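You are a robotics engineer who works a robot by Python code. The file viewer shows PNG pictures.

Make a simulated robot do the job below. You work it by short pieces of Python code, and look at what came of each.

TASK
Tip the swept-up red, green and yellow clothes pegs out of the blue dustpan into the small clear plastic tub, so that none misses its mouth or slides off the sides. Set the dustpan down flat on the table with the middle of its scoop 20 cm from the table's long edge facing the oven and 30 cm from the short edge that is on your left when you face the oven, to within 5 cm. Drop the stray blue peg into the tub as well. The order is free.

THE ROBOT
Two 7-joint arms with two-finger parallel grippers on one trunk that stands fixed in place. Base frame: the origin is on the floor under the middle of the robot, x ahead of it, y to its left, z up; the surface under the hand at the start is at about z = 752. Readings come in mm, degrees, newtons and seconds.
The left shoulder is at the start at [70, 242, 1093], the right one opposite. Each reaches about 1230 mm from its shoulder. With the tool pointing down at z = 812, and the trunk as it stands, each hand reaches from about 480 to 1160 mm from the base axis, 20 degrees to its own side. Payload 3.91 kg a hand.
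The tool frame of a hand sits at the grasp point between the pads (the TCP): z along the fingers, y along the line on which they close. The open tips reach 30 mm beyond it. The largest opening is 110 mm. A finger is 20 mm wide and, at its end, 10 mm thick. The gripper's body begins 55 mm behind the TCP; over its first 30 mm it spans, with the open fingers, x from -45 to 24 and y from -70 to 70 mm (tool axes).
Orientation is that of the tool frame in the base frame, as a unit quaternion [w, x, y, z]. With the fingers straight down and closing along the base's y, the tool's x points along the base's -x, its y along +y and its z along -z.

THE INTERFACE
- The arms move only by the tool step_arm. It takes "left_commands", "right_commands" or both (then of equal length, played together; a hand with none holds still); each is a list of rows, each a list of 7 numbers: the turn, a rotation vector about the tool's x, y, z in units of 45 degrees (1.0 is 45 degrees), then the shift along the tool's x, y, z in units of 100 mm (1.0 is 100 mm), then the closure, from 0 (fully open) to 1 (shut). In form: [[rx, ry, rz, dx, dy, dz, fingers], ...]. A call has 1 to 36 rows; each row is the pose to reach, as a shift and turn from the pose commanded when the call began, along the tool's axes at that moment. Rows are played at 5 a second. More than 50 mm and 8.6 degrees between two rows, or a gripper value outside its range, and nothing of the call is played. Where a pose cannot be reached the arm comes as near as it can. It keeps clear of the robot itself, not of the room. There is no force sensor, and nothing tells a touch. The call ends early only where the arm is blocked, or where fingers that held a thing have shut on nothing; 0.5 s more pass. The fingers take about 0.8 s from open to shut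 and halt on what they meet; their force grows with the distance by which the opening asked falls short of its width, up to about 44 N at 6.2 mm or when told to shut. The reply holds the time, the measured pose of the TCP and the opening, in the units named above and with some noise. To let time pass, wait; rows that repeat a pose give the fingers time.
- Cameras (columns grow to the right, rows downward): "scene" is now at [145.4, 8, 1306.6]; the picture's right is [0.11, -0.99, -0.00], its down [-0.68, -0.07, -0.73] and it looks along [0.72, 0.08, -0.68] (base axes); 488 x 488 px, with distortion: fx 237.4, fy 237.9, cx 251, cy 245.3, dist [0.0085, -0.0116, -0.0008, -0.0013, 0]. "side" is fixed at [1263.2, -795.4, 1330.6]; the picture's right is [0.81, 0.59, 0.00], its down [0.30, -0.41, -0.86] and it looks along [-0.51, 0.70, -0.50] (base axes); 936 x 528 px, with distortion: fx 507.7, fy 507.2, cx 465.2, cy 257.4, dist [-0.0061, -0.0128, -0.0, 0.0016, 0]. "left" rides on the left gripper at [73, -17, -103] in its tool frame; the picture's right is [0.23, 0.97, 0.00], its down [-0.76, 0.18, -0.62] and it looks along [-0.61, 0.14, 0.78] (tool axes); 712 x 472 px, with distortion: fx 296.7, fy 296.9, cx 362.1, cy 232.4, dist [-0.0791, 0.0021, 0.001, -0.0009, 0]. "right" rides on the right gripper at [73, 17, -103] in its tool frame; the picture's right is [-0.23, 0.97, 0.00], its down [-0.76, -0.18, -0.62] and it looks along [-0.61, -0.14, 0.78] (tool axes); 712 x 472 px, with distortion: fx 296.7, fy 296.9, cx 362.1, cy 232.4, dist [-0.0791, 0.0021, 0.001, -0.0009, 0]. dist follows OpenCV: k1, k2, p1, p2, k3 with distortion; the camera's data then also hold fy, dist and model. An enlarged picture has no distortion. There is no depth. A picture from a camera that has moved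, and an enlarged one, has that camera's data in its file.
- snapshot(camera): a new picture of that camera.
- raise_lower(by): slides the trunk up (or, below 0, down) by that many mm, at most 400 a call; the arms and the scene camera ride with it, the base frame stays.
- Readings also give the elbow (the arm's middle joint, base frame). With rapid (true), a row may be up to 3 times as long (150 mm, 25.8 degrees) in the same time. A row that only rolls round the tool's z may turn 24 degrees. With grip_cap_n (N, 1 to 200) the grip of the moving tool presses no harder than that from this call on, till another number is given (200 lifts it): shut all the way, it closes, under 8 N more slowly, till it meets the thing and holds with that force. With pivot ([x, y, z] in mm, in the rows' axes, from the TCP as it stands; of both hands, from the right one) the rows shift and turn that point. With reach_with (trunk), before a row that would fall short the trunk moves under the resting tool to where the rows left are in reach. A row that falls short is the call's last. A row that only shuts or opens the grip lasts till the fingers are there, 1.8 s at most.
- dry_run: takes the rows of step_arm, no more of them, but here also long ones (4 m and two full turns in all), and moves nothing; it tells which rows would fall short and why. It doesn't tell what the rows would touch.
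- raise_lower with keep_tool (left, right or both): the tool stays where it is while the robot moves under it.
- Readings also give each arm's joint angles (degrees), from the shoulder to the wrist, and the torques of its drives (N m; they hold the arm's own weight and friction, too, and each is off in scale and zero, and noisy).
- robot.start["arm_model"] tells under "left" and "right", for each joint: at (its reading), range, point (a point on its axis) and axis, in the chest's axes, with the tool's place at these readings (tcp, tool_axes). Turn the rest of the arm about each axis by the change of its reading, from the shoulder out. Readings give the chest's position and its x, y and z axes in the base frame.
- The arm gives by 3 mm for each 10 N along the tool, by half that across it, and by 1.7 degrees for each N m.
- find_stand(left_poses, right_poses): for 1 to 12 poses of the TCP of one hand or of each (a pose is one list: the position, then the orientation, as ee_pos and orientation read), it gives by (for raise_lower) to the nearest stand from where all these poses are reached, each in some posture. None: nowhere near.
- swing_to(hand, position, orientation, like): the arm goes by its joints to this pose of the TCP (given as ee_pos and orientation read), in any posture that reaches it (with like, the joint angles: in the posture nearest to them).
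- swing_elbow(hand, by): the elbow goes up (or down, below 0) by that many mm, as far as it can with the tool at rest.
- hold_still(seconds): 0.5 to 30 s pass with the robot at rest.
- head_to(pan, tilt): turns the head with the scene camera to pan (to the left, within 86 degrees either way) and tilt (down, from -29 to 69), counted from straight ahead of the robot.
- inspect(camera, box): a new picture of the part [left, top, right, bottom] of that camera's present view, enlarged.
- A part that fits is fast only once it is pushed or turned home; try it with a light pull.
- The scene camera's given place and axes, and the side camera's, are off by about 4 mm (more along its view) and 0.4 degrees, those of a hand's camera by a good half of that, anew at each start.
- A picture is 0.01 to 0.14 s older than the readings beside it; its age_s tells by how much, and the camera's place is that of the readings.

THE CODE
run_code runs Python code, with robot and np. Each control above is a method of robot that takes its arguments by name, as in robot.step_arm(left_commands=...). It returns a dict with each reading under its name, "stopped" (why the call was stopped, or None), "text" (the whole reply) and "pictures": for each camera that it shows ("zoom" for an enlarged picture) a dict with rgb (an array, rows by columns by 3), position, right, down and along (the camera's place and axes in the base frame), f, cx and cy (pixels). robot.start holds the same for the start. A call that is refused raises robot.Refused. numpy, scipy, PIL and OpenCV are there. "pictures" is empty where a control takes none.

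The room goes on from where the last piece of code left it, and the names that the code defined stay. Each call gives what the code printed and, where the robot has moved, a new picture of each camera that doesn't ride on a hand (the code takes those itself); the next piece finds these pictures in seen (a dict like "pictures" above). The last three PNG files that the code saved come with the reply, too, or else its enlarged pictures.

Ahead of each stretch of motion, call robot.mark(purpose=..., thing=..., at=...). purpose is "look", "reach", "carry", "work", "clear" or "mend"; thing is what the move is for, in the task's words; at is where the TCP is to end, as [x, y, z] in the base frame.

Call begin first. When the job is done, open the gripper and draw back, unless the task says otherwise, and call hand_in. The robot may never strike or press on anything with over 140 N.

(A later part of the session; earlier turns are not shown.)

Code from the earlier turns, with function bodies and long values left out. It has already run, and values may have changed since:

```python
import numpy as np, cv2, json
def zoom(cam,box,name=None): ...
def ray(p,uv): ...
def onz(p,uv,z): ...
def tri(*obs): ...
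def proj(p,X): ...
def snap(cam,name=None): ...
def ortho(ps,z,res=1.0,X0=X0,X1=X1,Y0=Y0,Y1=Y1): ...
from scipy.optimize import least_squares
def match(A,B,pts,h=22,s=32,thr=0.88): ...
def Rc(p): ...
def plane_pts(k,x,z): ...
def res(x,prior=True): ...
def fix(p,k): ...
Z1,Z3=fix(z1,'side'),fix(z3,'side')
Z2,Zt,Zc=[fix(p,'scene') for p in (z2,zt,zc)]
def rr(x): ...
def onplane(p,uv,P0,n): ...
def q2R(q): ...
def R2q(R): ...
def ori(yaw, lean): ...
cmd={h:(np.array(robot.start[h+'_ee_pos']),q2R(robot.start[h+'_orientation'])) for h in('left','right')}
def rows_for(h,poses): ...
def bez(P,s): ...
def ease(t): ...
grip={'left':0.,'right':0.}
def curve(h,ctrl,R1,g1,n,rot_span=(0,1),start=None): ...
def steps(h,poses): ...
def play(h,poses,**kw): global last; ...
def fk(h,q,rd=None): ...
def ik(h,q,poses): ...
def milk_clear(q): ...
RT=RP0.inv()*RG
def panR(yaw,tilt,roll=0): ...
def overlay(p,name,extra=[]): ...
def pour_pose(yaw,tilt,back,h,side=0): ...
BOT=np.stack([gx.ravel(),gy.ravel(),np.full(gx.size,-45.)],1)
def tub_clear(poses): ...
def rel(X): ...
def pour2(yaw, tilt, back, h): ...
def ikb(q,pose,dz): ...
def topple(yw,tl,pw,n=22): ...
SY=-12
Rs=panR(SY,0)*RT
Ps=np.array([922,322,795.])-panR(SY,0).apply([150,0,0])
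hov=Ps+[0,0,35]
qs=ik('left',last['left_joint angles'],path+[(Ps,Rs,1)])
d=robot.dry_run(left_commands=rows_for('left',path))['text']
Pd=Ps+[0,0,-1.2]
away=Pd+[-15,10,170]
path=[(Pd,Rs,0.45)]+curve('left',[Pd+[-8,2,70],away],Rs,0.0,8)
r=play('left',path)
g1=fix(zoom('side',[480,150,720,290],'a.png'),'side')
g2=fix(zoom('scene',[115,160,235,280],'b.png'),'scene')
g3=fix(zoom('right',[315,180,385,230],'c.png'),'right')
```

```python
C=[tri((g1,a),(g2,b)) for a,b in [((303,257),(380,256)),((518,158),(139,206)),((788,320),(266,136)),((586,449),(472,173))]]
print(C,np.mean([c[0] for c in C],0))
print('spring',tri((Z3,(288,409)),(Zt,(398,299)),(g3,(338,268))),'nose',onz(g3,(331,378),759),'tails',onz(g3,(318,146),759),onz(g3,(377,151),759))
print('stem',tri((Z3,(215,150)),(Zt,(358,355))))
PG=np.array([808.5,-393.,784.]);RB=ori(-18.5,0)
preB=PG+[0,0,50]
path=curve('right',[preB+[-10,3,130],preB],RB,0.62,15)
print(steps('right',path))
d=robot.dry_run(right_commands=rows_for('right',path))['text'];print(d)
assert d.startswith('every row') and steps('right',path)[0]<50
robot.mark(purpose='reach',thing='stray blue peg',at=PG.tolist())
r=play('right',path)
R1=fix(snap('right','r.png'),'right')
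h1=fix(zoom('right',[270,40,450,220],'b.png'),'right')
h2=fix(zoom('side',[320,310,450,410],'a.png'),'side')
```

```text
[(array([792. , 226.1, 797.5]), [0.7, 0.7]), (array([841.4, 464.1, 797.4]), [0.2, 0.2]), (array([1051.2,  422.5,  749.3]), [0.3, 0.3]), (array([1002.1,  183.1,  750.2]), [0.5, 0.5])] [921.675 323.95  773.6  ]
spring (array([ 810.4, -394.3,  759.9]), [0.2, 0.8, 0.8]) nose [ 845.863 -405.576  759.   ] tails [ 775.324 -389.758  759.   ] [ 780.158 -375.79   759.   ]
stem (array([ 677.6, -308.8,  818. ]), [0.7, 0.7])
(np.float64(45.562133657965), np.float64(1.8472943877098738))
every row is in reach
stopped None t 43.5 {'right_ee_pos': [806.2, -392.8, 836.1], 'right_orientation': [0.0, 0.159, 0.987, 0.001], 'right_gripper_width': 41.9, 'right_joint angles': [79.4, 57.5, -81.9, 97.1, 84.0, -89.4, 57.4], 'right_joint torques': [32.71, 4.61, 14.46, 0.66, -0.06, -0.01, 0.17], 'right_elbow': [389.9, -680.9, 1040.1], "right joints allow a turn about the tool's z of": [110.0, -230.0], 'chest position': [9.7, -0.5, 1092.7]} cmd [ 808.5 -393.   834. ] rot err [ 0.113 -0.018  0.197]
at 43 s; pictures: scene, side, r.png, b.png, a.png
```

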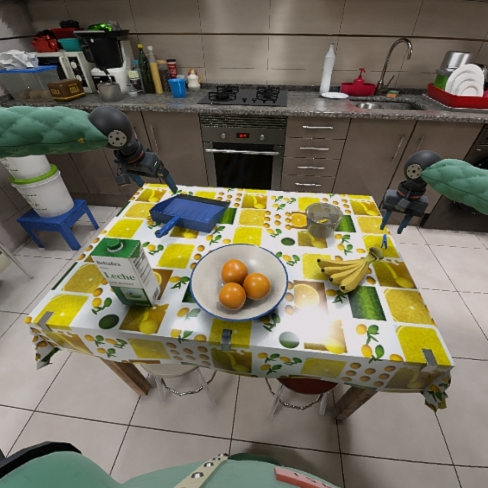

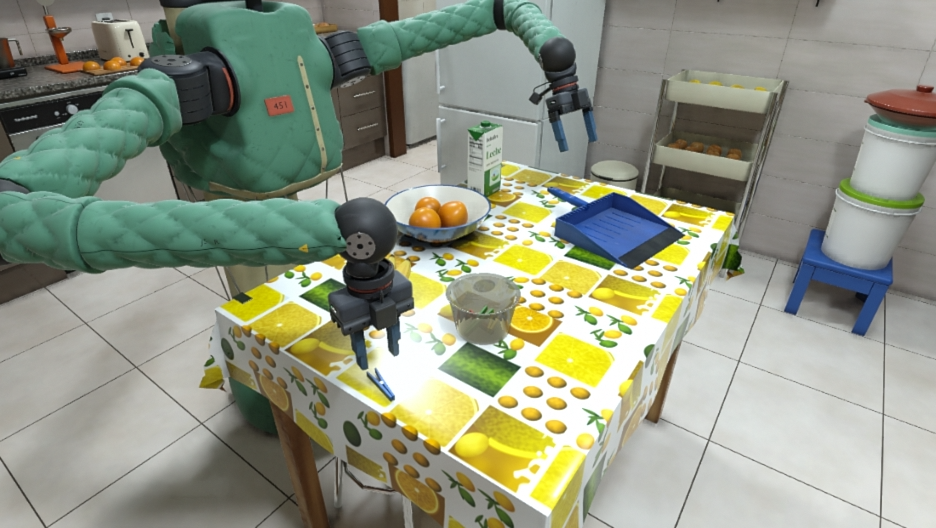

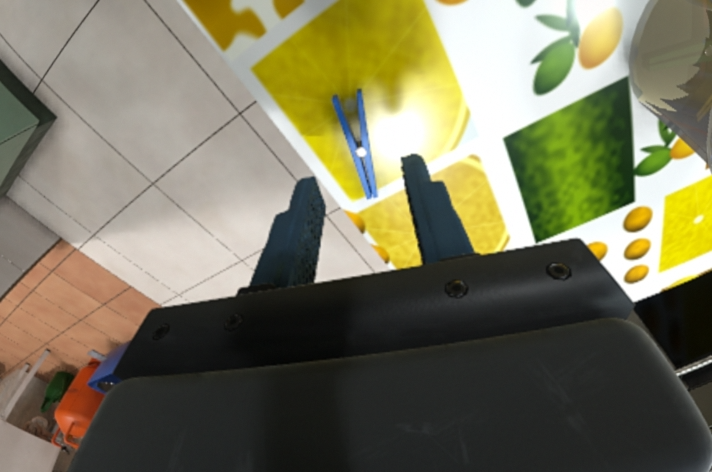

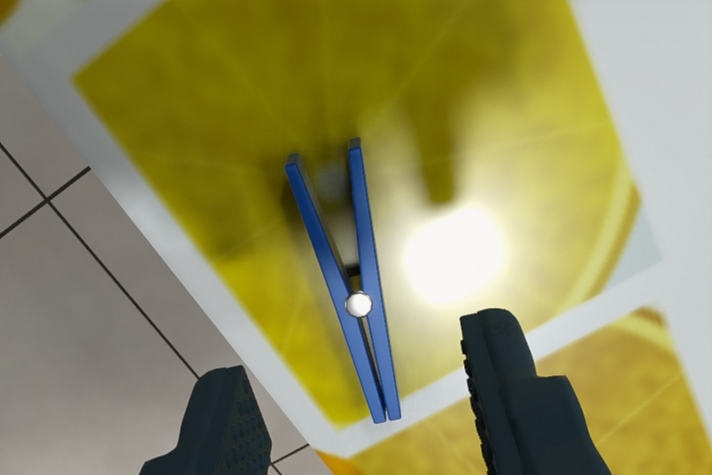

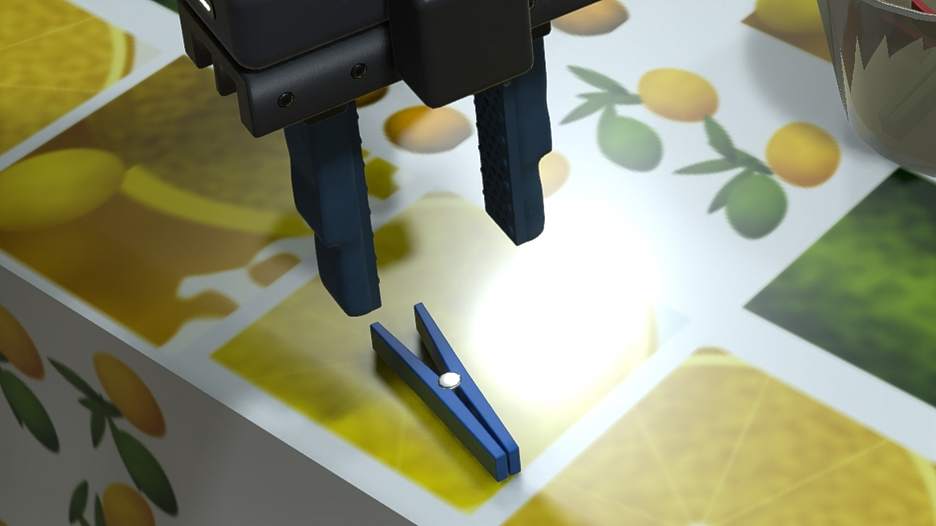

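```python
print('spring',tri((h1,(358,304)),(h2,(450,380))),tri((h1,(358,304)),(g3,(338,268))),onz(h1,(358,304),760))
print('nose',onz(h1,(387,420),759.5),'tails',onz(h1,(291,165),759.5),onz(h1,(355,149),759.5))
print('cloth corner',tri((h1,(72,77)),(h2,(210,356))),tri((h1,(72,77)),(g3,(145,18))))
Tm=np.array(last['right_ee_pos']);Rm=q2R(last['right_orientation'])
for sx in(-10,10):
  for sy in(-21,21):
    X=Tm+Rm.apply([sx,sy,30]);print(sx,sy,X,proj(h2,X),proj(h1,X))
print(tri((h1,(461,317)),(h2,(486,209))))
```

```text
spring (array([ 810.5, -394.7,  760.6]), [0.2, 0.2]) (array([ 809.4, -394. ,  762.9]), [0.3, 0.3]) [ 810.58  -394.986  760.   ]
nose [ 844.95  -406.416  759.5  ] tails [ 774.181 -390.56   759.5  ] [ 778.976 -376.285  759.5  ]
cloth corner (array([ 735. , -423.5,  750.3]), [0.3, 0.3]) (array([ 734.8, -422.8,  752.1]), [0.3, 0.3])
-10 -21 [ 809.109 -415.819  806.055] [[380.93  302.923]] [[272.842 434.679]]
-10 21 [ 822.298 -375.944  806.138] [[510.865 244.99 ]] [[465.685 395.652]]
10 -21 [ 790.121 -409.538  806.062] [[349.973 264.324]] [[242.731 352.987]]
10 21 [ 803.31  -369.663  806.145] [[478.438 208.444]] [[450.792 307.244]]
(array([ 805.8, -368.9,  806.7]), [0.1, 0.1])
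at 43 s; pictures: none, as the robot has not moved
```

```python
PG=np.array([810,-395.,781.5])
robot.mark(purpose='reach',thing='stray blue peg',at=PG.tolist())
r=play('right',curve('right',[PG],RB,0.68,5)+[(PG,RB,1.0)],grip_cap_n=18)
h1=fix(zoom('right',[270,90,450,270],'b.png'),'right')
h2=fix(zoom('side',[320,310,450,410],'a.png'),'side')
h3=fix(zoom('scene',[298,195,350,247],'c.png'),'scene')
```

```text
stopped None t 46.4 {'right_ee_pos': [809.2, -393.5, 791.8], 'right_orientation': [0.004, 0.158, 0.987, 0.001], 'right_gripper_width': 0.0, 'right_joint angles': [77.4, 56.9, -83.8, 95.7, 82.3, -85.6, 57.0], 'right_joint torques': [24.77, 5.43, 7.72, 0.17, -0.19, -0.71, 0.26], 'right_elbow': [386.7, -673.3, 1024.0], "right joints allow a turn about the tool's z of": [110.0, -220.0], 'chest position': [8.3, 1.7, 1090.8]} cmd [ 810.  -395.   781.5] rot err [ 0.039 -0.471  0.31 ]
at 47 s; pictures: scene, side, b.png, a.png, c.png
```

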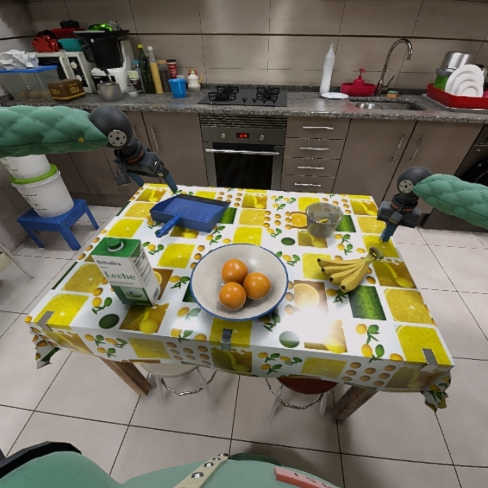

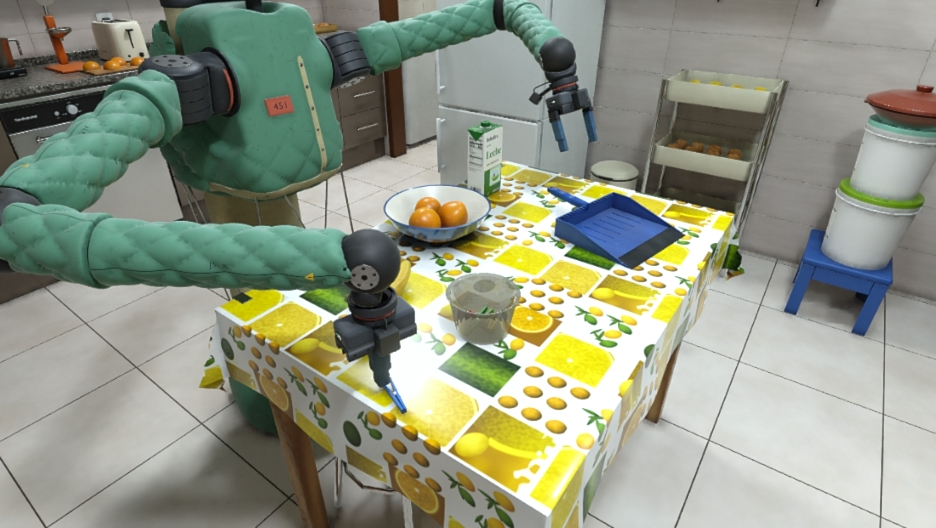

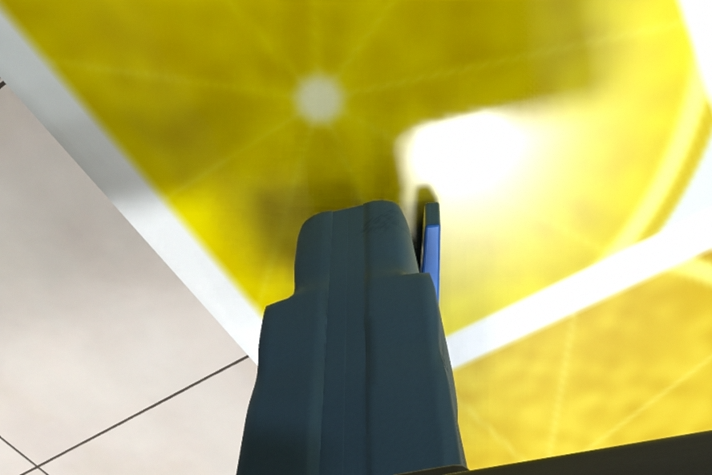

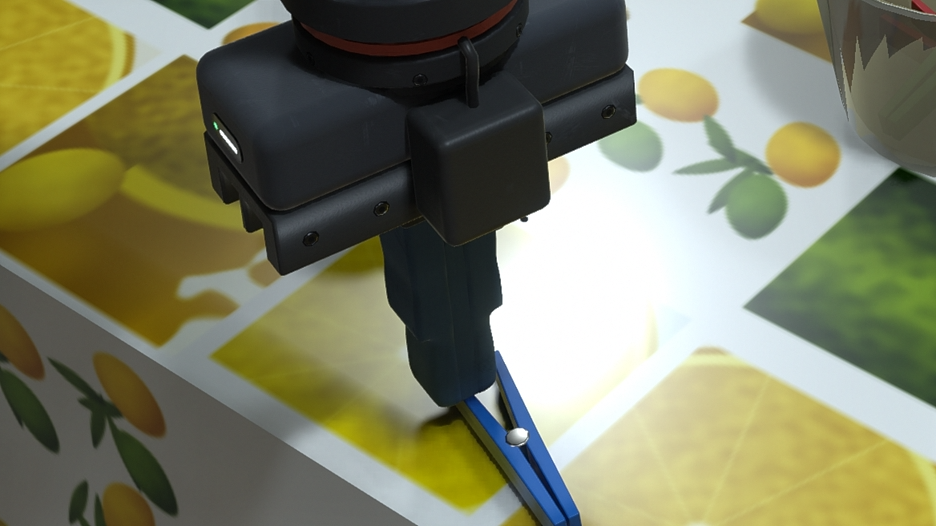

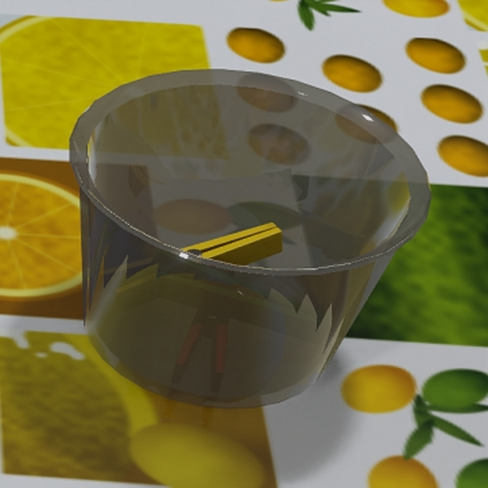

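```python
print(last['text'])
k1=fix(zoom('side',[350,368,440,422],'a.png'),'side')
k2=fix(zoom('scene',[358,200,418,260],'b.png'),'scene')
k3=fix(snap('right','c.png'),'right')
Tm=np.array(last['right_ee_pos']);Rm=q2R(last['right_orientation'])
for sx in(-10,10):
    X=Tm+Rm.apply([sx,0,30]);print(sx,X,proj(k1,X),proj(k2,X))
print('far tail',tri((h1,(433,226)),(h2,(497,352))),'spring',onz(h2,(517,437),760.5))
```

```text
t: 46.4
left_ee_pos: [759.3, 364.5, 965.9]
left_orientation: [0.217, 0.099, 0.971, -0.022]
left_gripper_width: 107.8
left_joint angles: [119.5, 64.4, -120.0, 115.4, -96.7, 61.8, -139.5]
left_joint torques: [47.17, -19.5, 11.6, -0.89, 0.28, 0.1, 0.31]
left_elbow: [307.4, 716.6, 1204.9]
right_ee_pos: [809.2, -393.5, 791.8]
right_orientation: [0.004, 0.158, 0.987, 0.001]
right_gripper_width: 0.0
right_joint angles: [77.4, 56.9, -83.8, 95.7, 82.3, -85.6, 57.0]
right_joint torques: [24.77, 5.43, 7.72, 0.17, -0.19, -0.71, 0.26]
right_elbow: [386.7, -673.3, 1024.0]
right joints allow a turn about the tool's z of: [110.0, -220.0]
trunk travel left (down, up): [-538.0, 402.0]
chest position: [8.3, 1.7, 1090.8]
chest axes: [[1.0, -0.0001, -0.0076], [0.0001, 1.0, -0.0009], [0.0076, 0.0009, 1.0]]
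head pan, tilt: [6.2, 42.7]
-10 [ 818.947 -396.6    761.877] [[365.654 163.468]] [[219.031 306.687]]
10 [ 799.947 -390.357  761.725] [[307.774  92.794]] [[217.39  334.955]]
far tail (array([ 814. , -378. ,  760.9]), [0.1, 0.1]) spring [ 842.677 -399.937  760.5  ]
at 47 s; pictures: a.png, b.png, c.png
```

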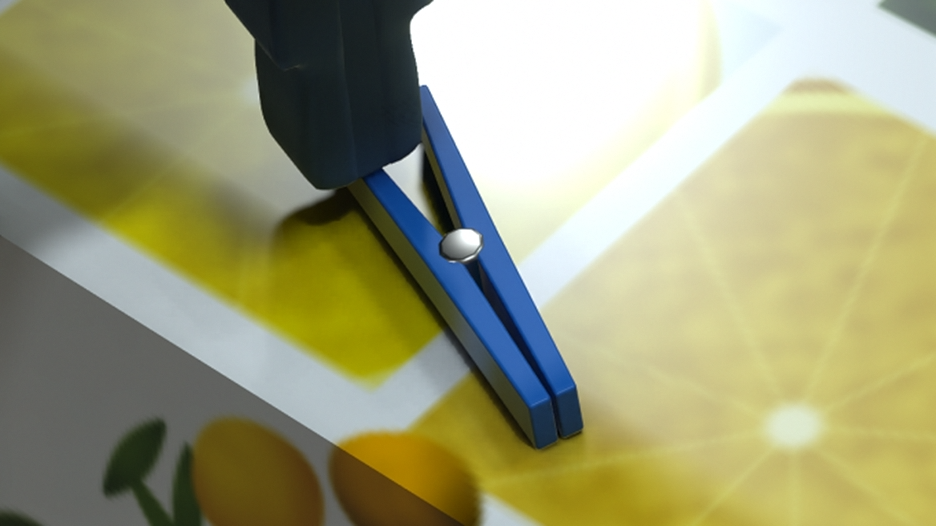

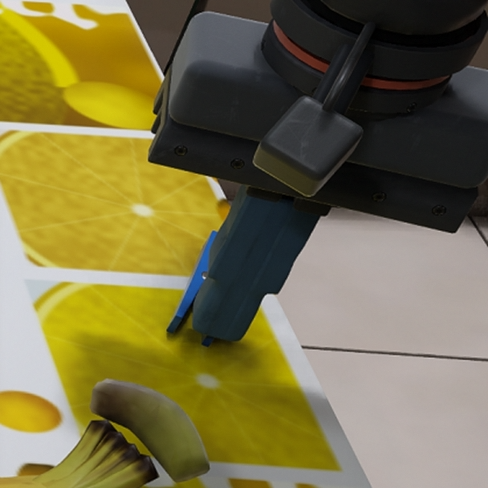

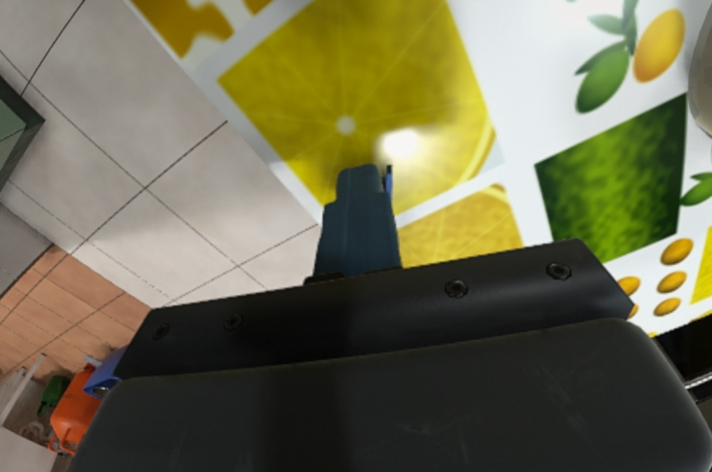

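```python
sp=onz(k1,(461,244),760.5);no=onz(k1,(554,396),760);print(sp,no)
by=np.degrees(np.arctan2(*(no-sp)[[1,0]]));print(by)
RB=ori(by,0);dv=np.array([np.cos(np.radians(by)),np.sin(np.radians(by)),0])
PG=np.array([sp[0],sp[1],780.5])+dv*7
p0=cmd['right'][0].copy();R0c=cmd['right'][1]
robot.mark(purpose='mend',thing='stray blue peg',at=PG.tolist())
path=[(p0+[0,0,12],R0c,1.0),(p0+[1,0,24],R0c,1.0)]
tail=curve('right',[p0+[10,-2,36],PG+[0,0,34]],RB,0.7,4,start=(p0+[1,0,24],R0c))
path+=[(p,R,0.7) for p,R,g in tail]
r=play('right',path)
h1=fix(zoom('right',[270,60,450,240],'b.png'),'right')
k1=fix(zoom('side',[340,350,460,425],'a.png'),'side')
```

```text
[ 842.411 -399.662  760.5  ] [ 875.168 -414.308  760.   ]
-24.089449960440206
stopped None t 48.2 {'right_ee_pos': [847.2, -402.1, 818.6], 'right_orientation': [0.0, 0.208, 0.978, -0.001], 'right_gripper_width': 33.0, 'right_joint angles': [79.8, 54.4, -83.6, 90.0, 83.7, -87.7, 59.4], 'right_joint torques': [34.89, 4.42, 14.15, 1.09, -0.27, 0.09, 0.18], 'right_elbow': [409.9, -659.5, 1038.0], "right joints allow a turn about the tool's z of": [110.0, -230.0], 'chest position': [10.2, -0.2, 1091.9]} cmd [ 848.801 -402.519  814.5  ] rot err [-0.112  0.024  0.076]
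at 48 s; pictures: scene, side, b.png, a.png
```

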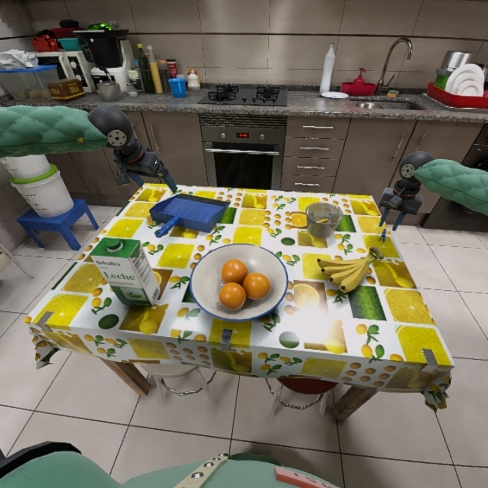

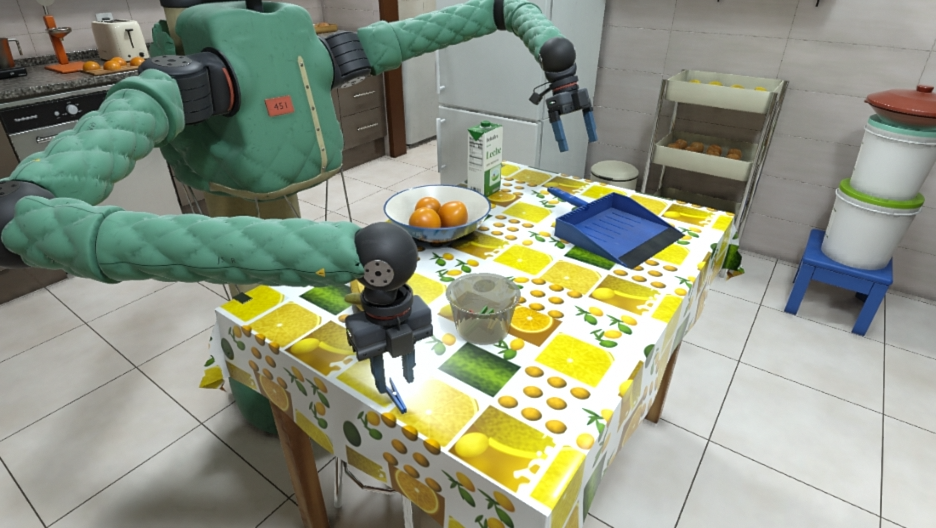

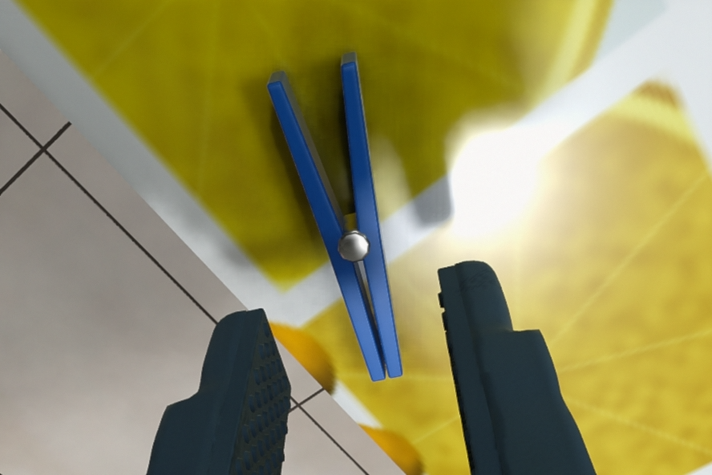

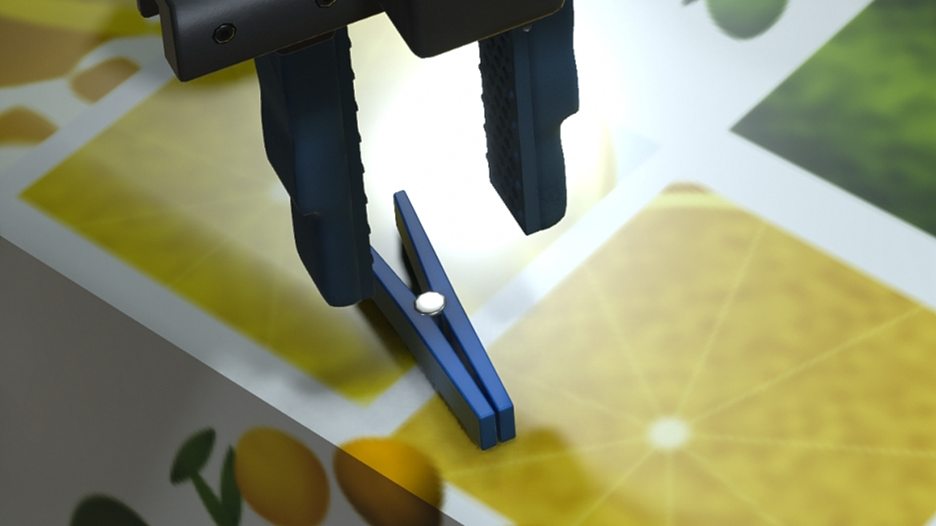

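```python
print('spring',tri((h1,(353,245)),(k1,(429,302))),'tip',tri((h1,(439,268)),(k1,(491,181))))
Tm=np.array(last['right_ee_pos']);Rm=q2R(last['right_orientation']);print(Tm+Rm.apply([10,16.5,30]))
PG=np.array([sp[0],sp[1],778.8])+dv*6
r=play('right',curve('right',[PG],RB,0.7,5))
h1=fix(zoom('right',[270,90,450,270],'b.png'),'right')
k1=fix(zoom('side',[340,350,460,425],'a.png'),'side')
```

```text
spring (array([ 842.3, -399.6,  760.3]), [0.2, 0.2]) tip (array([ 847.5, -382.7,  785.7]), [0.1, 0.1])
[ 844.768 -383.017  788.564]
stopped None t 49.6 {'right_ee_pos': [846.5, -401.5, 781.1], 'right_orientation': [0.001, 0.208, 0.978, -0.001], 'right_gripper_width': 33.0, 'right_joint angles': [77.4, 54.0, -83.8, 89.4, 82.3, -85.5, 59.3], 'right_joint torques': [33.75, 5.19, 13.86, 1.17, -0.12, 0.15, 0.04], 'right_elbow': [411.1, -657.4, 1023.4], "right joints allow a turn about the tool's z of": [110.0, -230.0], 'chest position': [10.1, -0.3, 1092.0]} cmd [ 847.888 -402.111  778.8  ] rot err [-0.136 -0.088  0.076]
at 50 s; pictures: scene, side, b.png, a.png
```

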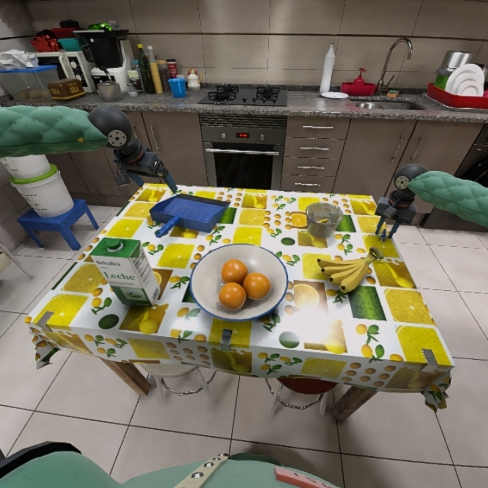

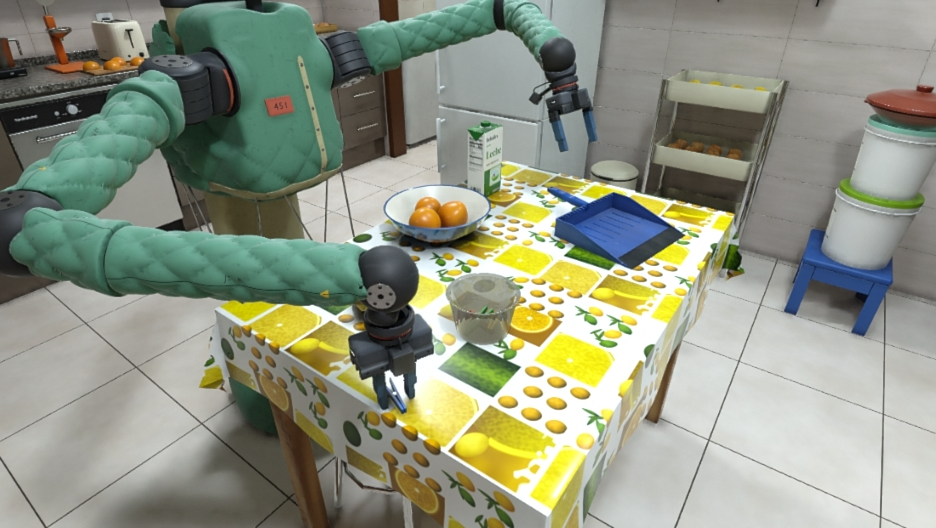

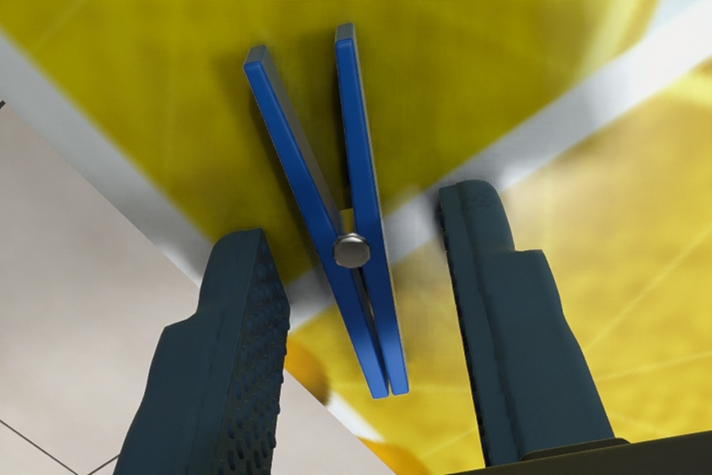

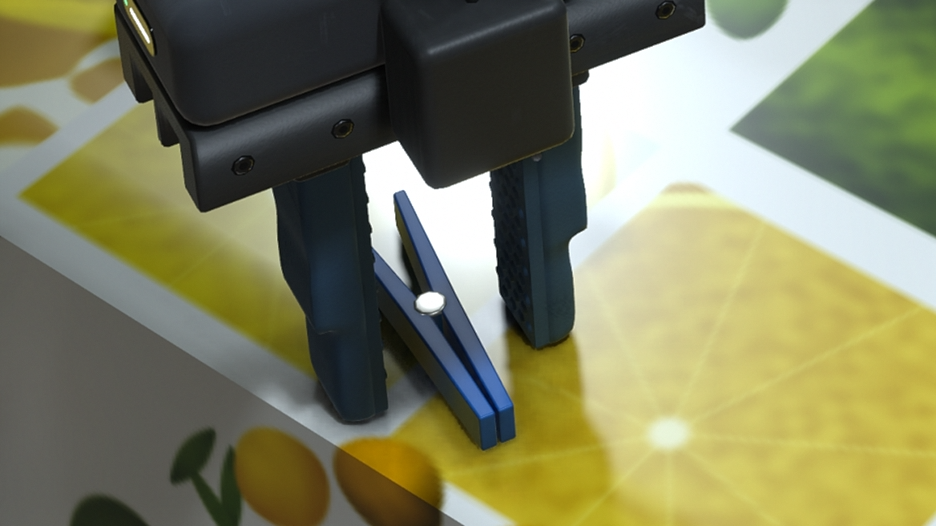

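```python
r=play('right',[(PG,RB,1.0)],grip_cap_n=6)
h1=fix(zoom('right',[270,90,450,270],'b.png'),'right')
k1=fix(zoom('side',[340,350,460,425],'a.png'),'side')
t1=fix(zoom('side',[430,262,540,352],'c.png'),'side')
```

```text
stopped None t 51.5 {'right_ee_pos': [846.5, -401.7, 781.2], 'right_orientation': [0.0, 0.208, 0.978, 0.0], 'right_gripper_width': 13.2, 'right_joint angles': [77.3, 54.0, -83.8, 89.3, 82.4, -85.5, 59.2], 'right_joint torques': [33.63, 5.21, 13.52, 1.06, -0.13, -0.16, 0.16], 'right_elbow': [410.0, -657.0, 1019.7], "right joints allow a turn about the tool's z of": [110.0, -230.0], 'chest position': [9.9, -0.1, 1092.0]} cmd [ 847.888 -402.111  778.8  ] rot err [0.    0.    0.076]
at 52 s; pictures: scene, side, b.png, a.png, c.png
```

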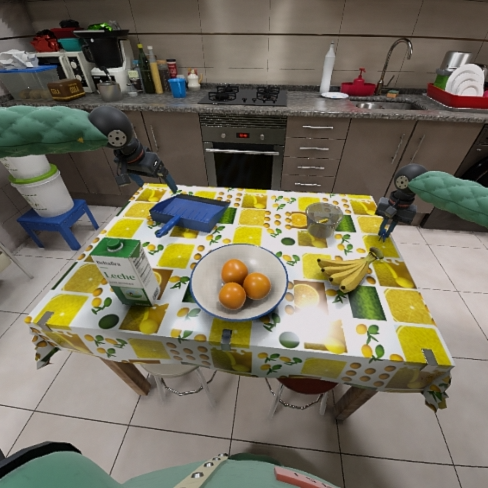

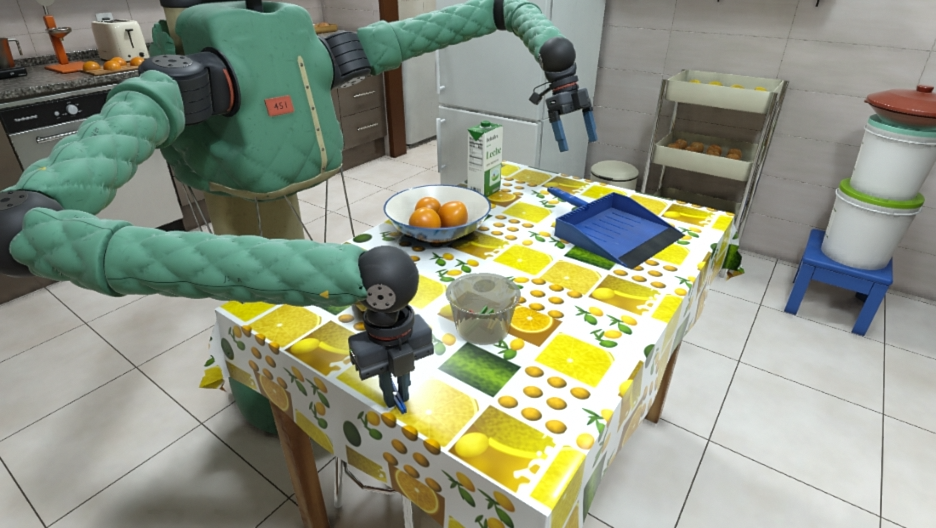

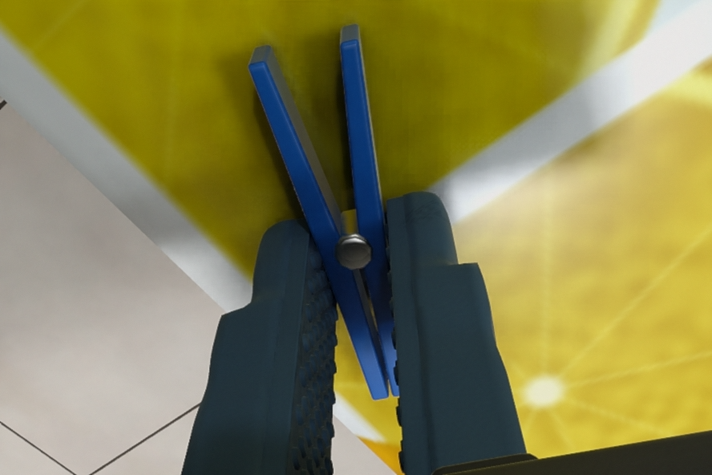

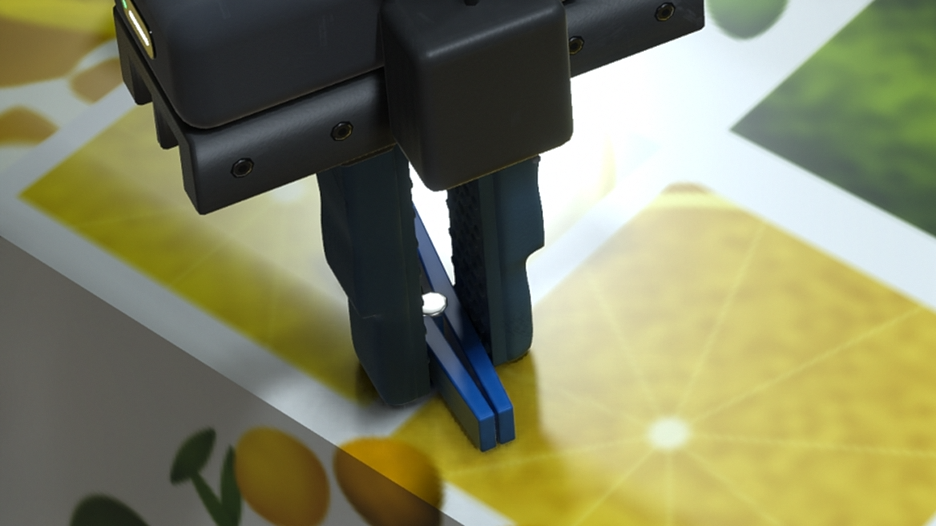

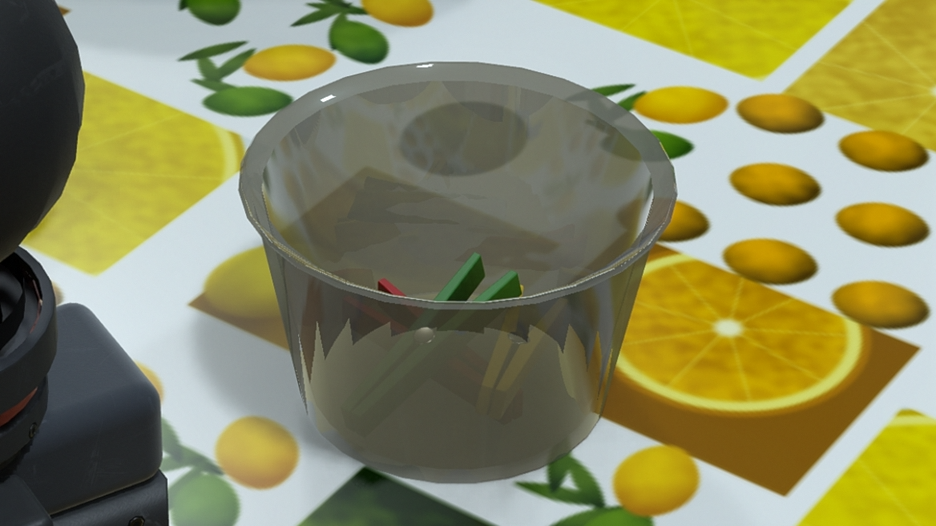

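```python
rimp=np.array([onz(t1,uv,828) for uv in [(239,188),(455,62),(677,192),(462,309)]])
TC=least_squares(lambda c:np.linalg.norm(rimp[:,:2]-c,axis=1)-66,[851,-177]).x;print(TC)
gn=onz(t1,(350,420),757);print(gn,[(z,round(float(np.linalg.norm(onz(t1,(478,254),z)-gn)))) for z in (780,790,800,810,820,830)])
PD=np.array([TC[0],TC[1],853.])+dv*4
path=curve('right',[PG+[0,8,125],PD+[0,-45,95],PD],RB,1.0,15)
print(steps('right',path),[(round(p[1]),round(p[2]-28)) for p,R,g in path])
assert steps('right',path)[0]<50 and all(p[2]-28>843 for p,R,g in path if -290<p[1]<-210)
robot.mark(purpose='carry',thing='stray blue peg',at=PD.tolist())
r=play('right',path)
h1=fix(zoom('right',[220,0,500,250],'b.png'),'right')
t1=fix(zoom('side',[420,245,550,352],'a.png'),'side')
```

```text
[ 853.238 -175.85 ]
[ 842.917 -216.791  757.   ] [(780, 72), (790, 66), (800, 64), (810, 67), (820, 73), (830, 83)]
(np.float64(31.0245000834927), np.float64(0.0)) [(-402, 756), (-400, 768), (-395, 787), (-384, 809), (-368, 831), (-345, 850), (-318, 865), (-289, 874), (-259, 876), (-233, 872), (-211, 862), (-195, 850), (-185, 838), (-179, 829), (-177, 825)]
stopped None t 55.4 {'right_ee_pos': [855.6, -177.0, 855.4], 'right_orientation': [0.0, 0.208, 0.978, 0.0], 'right_gripper_width': 13.2, 'right_joint angles': [82.4, 38.5, -83.2, 91.4, 83.8, -91.9, 76.4], 'right_joint torques': [39.98, 1.75, 14.19, 1.09, 0.02, 0.07, 0.06], 'right_elbow': [512.5, -551.1, 1040.4], "right joints allow a turn about the tool's z of": [90.0, -240.0], 'chest position': [11.1, 1.8, 1093.7]} cmd [ 856.89  -177.482  853.   ] rot err [0.    0.    0.076]
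at 55 s; pictures: scene, side, b.png, a.png
```

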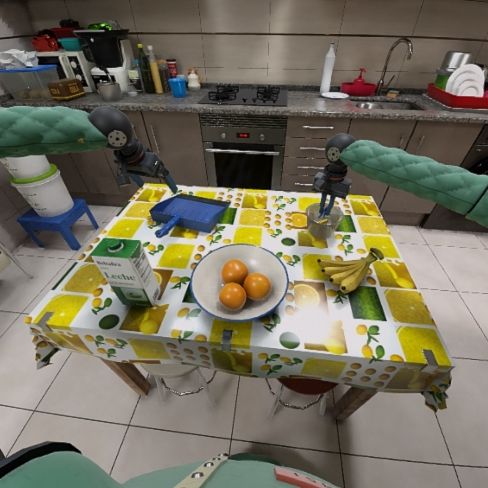

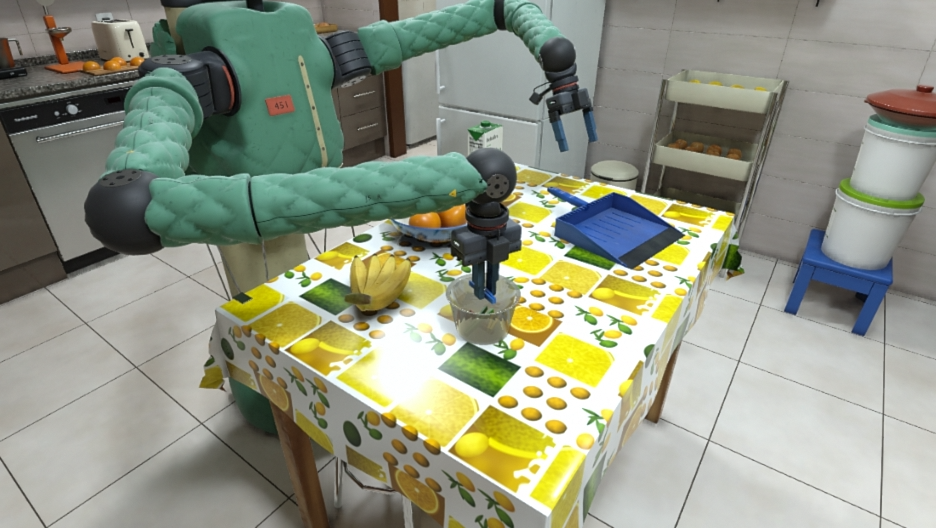

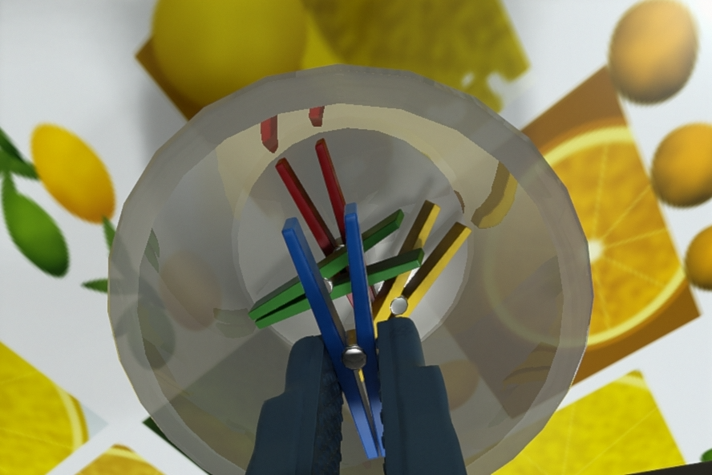

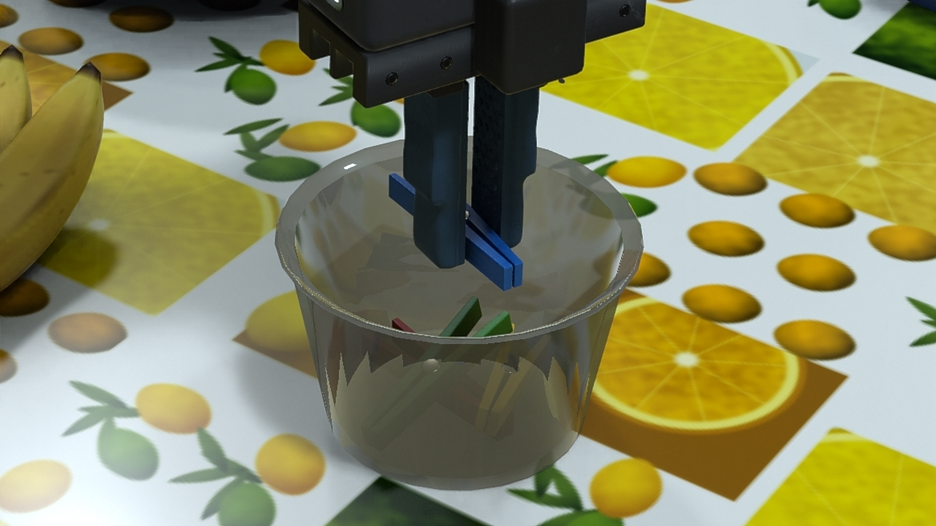

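```python
away=PD+[-50,-80,160]
robot.mark(purpose='clear',thing='stray blue peg',at=away.tolist())
tail=curve('right',[PD+[0,0,90],away],RB,0.0,9)
gs=[.6,.6,.6,.5,.35,.2,.05,0,0]
path=[(PD,RB,0.6)]+[(p,R,g) for (p,R,_),g in zip(tail,gs)]
print(steps('right',path))
r=play('right',path)
h1=fix(zoom('right',[400,30,680,250],'b.png'),'right')
t1=fix(zoom('side',[420,245,550,352],'a.png'),'side')
t2=fix(zoom('scene',[60,150,420,400],'c.png'),'scene')
```

```text
(np.float64(31.21910461362951), np.float64(0.0))
stopped None t 58.1 {'right_ee_pos': [805.2, -257.2, 1016.1], 'right_orientation': [0.002, 0.209, 0.978, -0.002], 'right_gripper_width': 110.0, 'right_joint angles': [90.8, 47.4, -78.1, 98.8, 91.8, -102.0, 75.6], 'right_joint torques': [35.17, 0.74, 13.59, -1.73, -0.12, -0.04, 0.19], 'right_elbow': [460.8, -618.0, 1107.8], "right joints allow a turn about the tool's z of": [90.0, -240.0], 'chest position': [10.7, 1.3, 1091.5]} cmd [ 806.89  -257.482 1013.   ] rot err [-0.272 -0.176 -0.036]
at 58 s; pictures: scene, side, b.png, a.png, c.png
```

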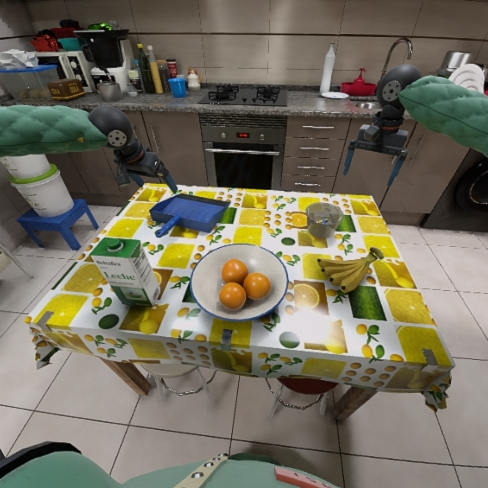

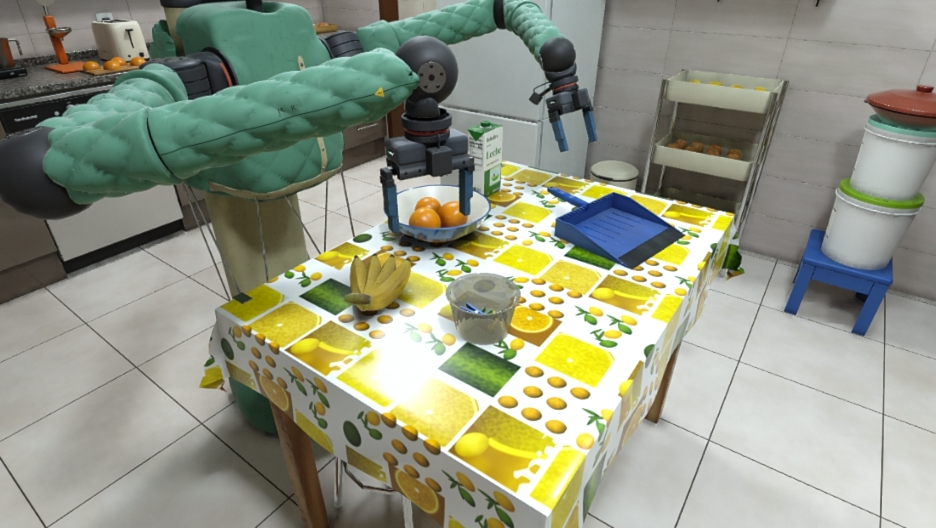

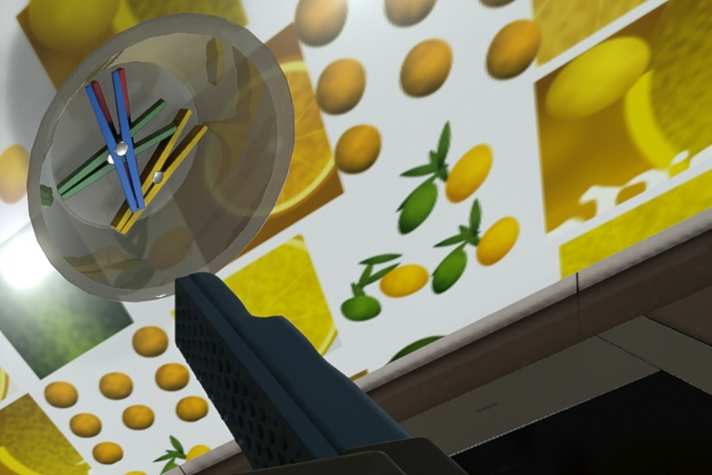

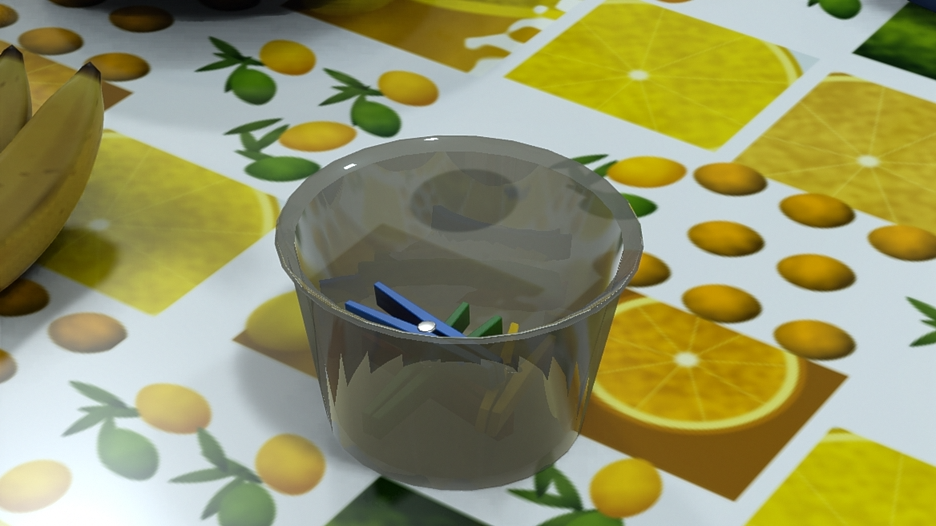

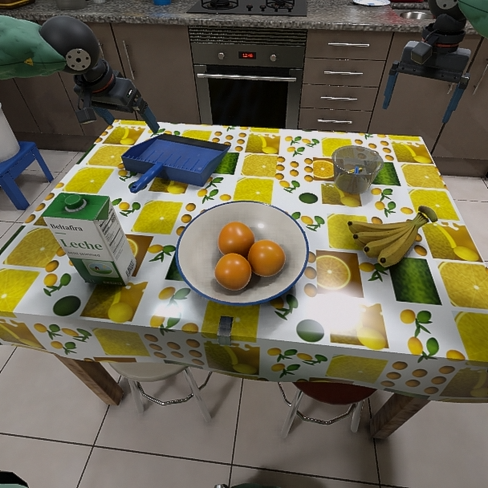

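Request:
hand_in()

```text
Handed in.
```

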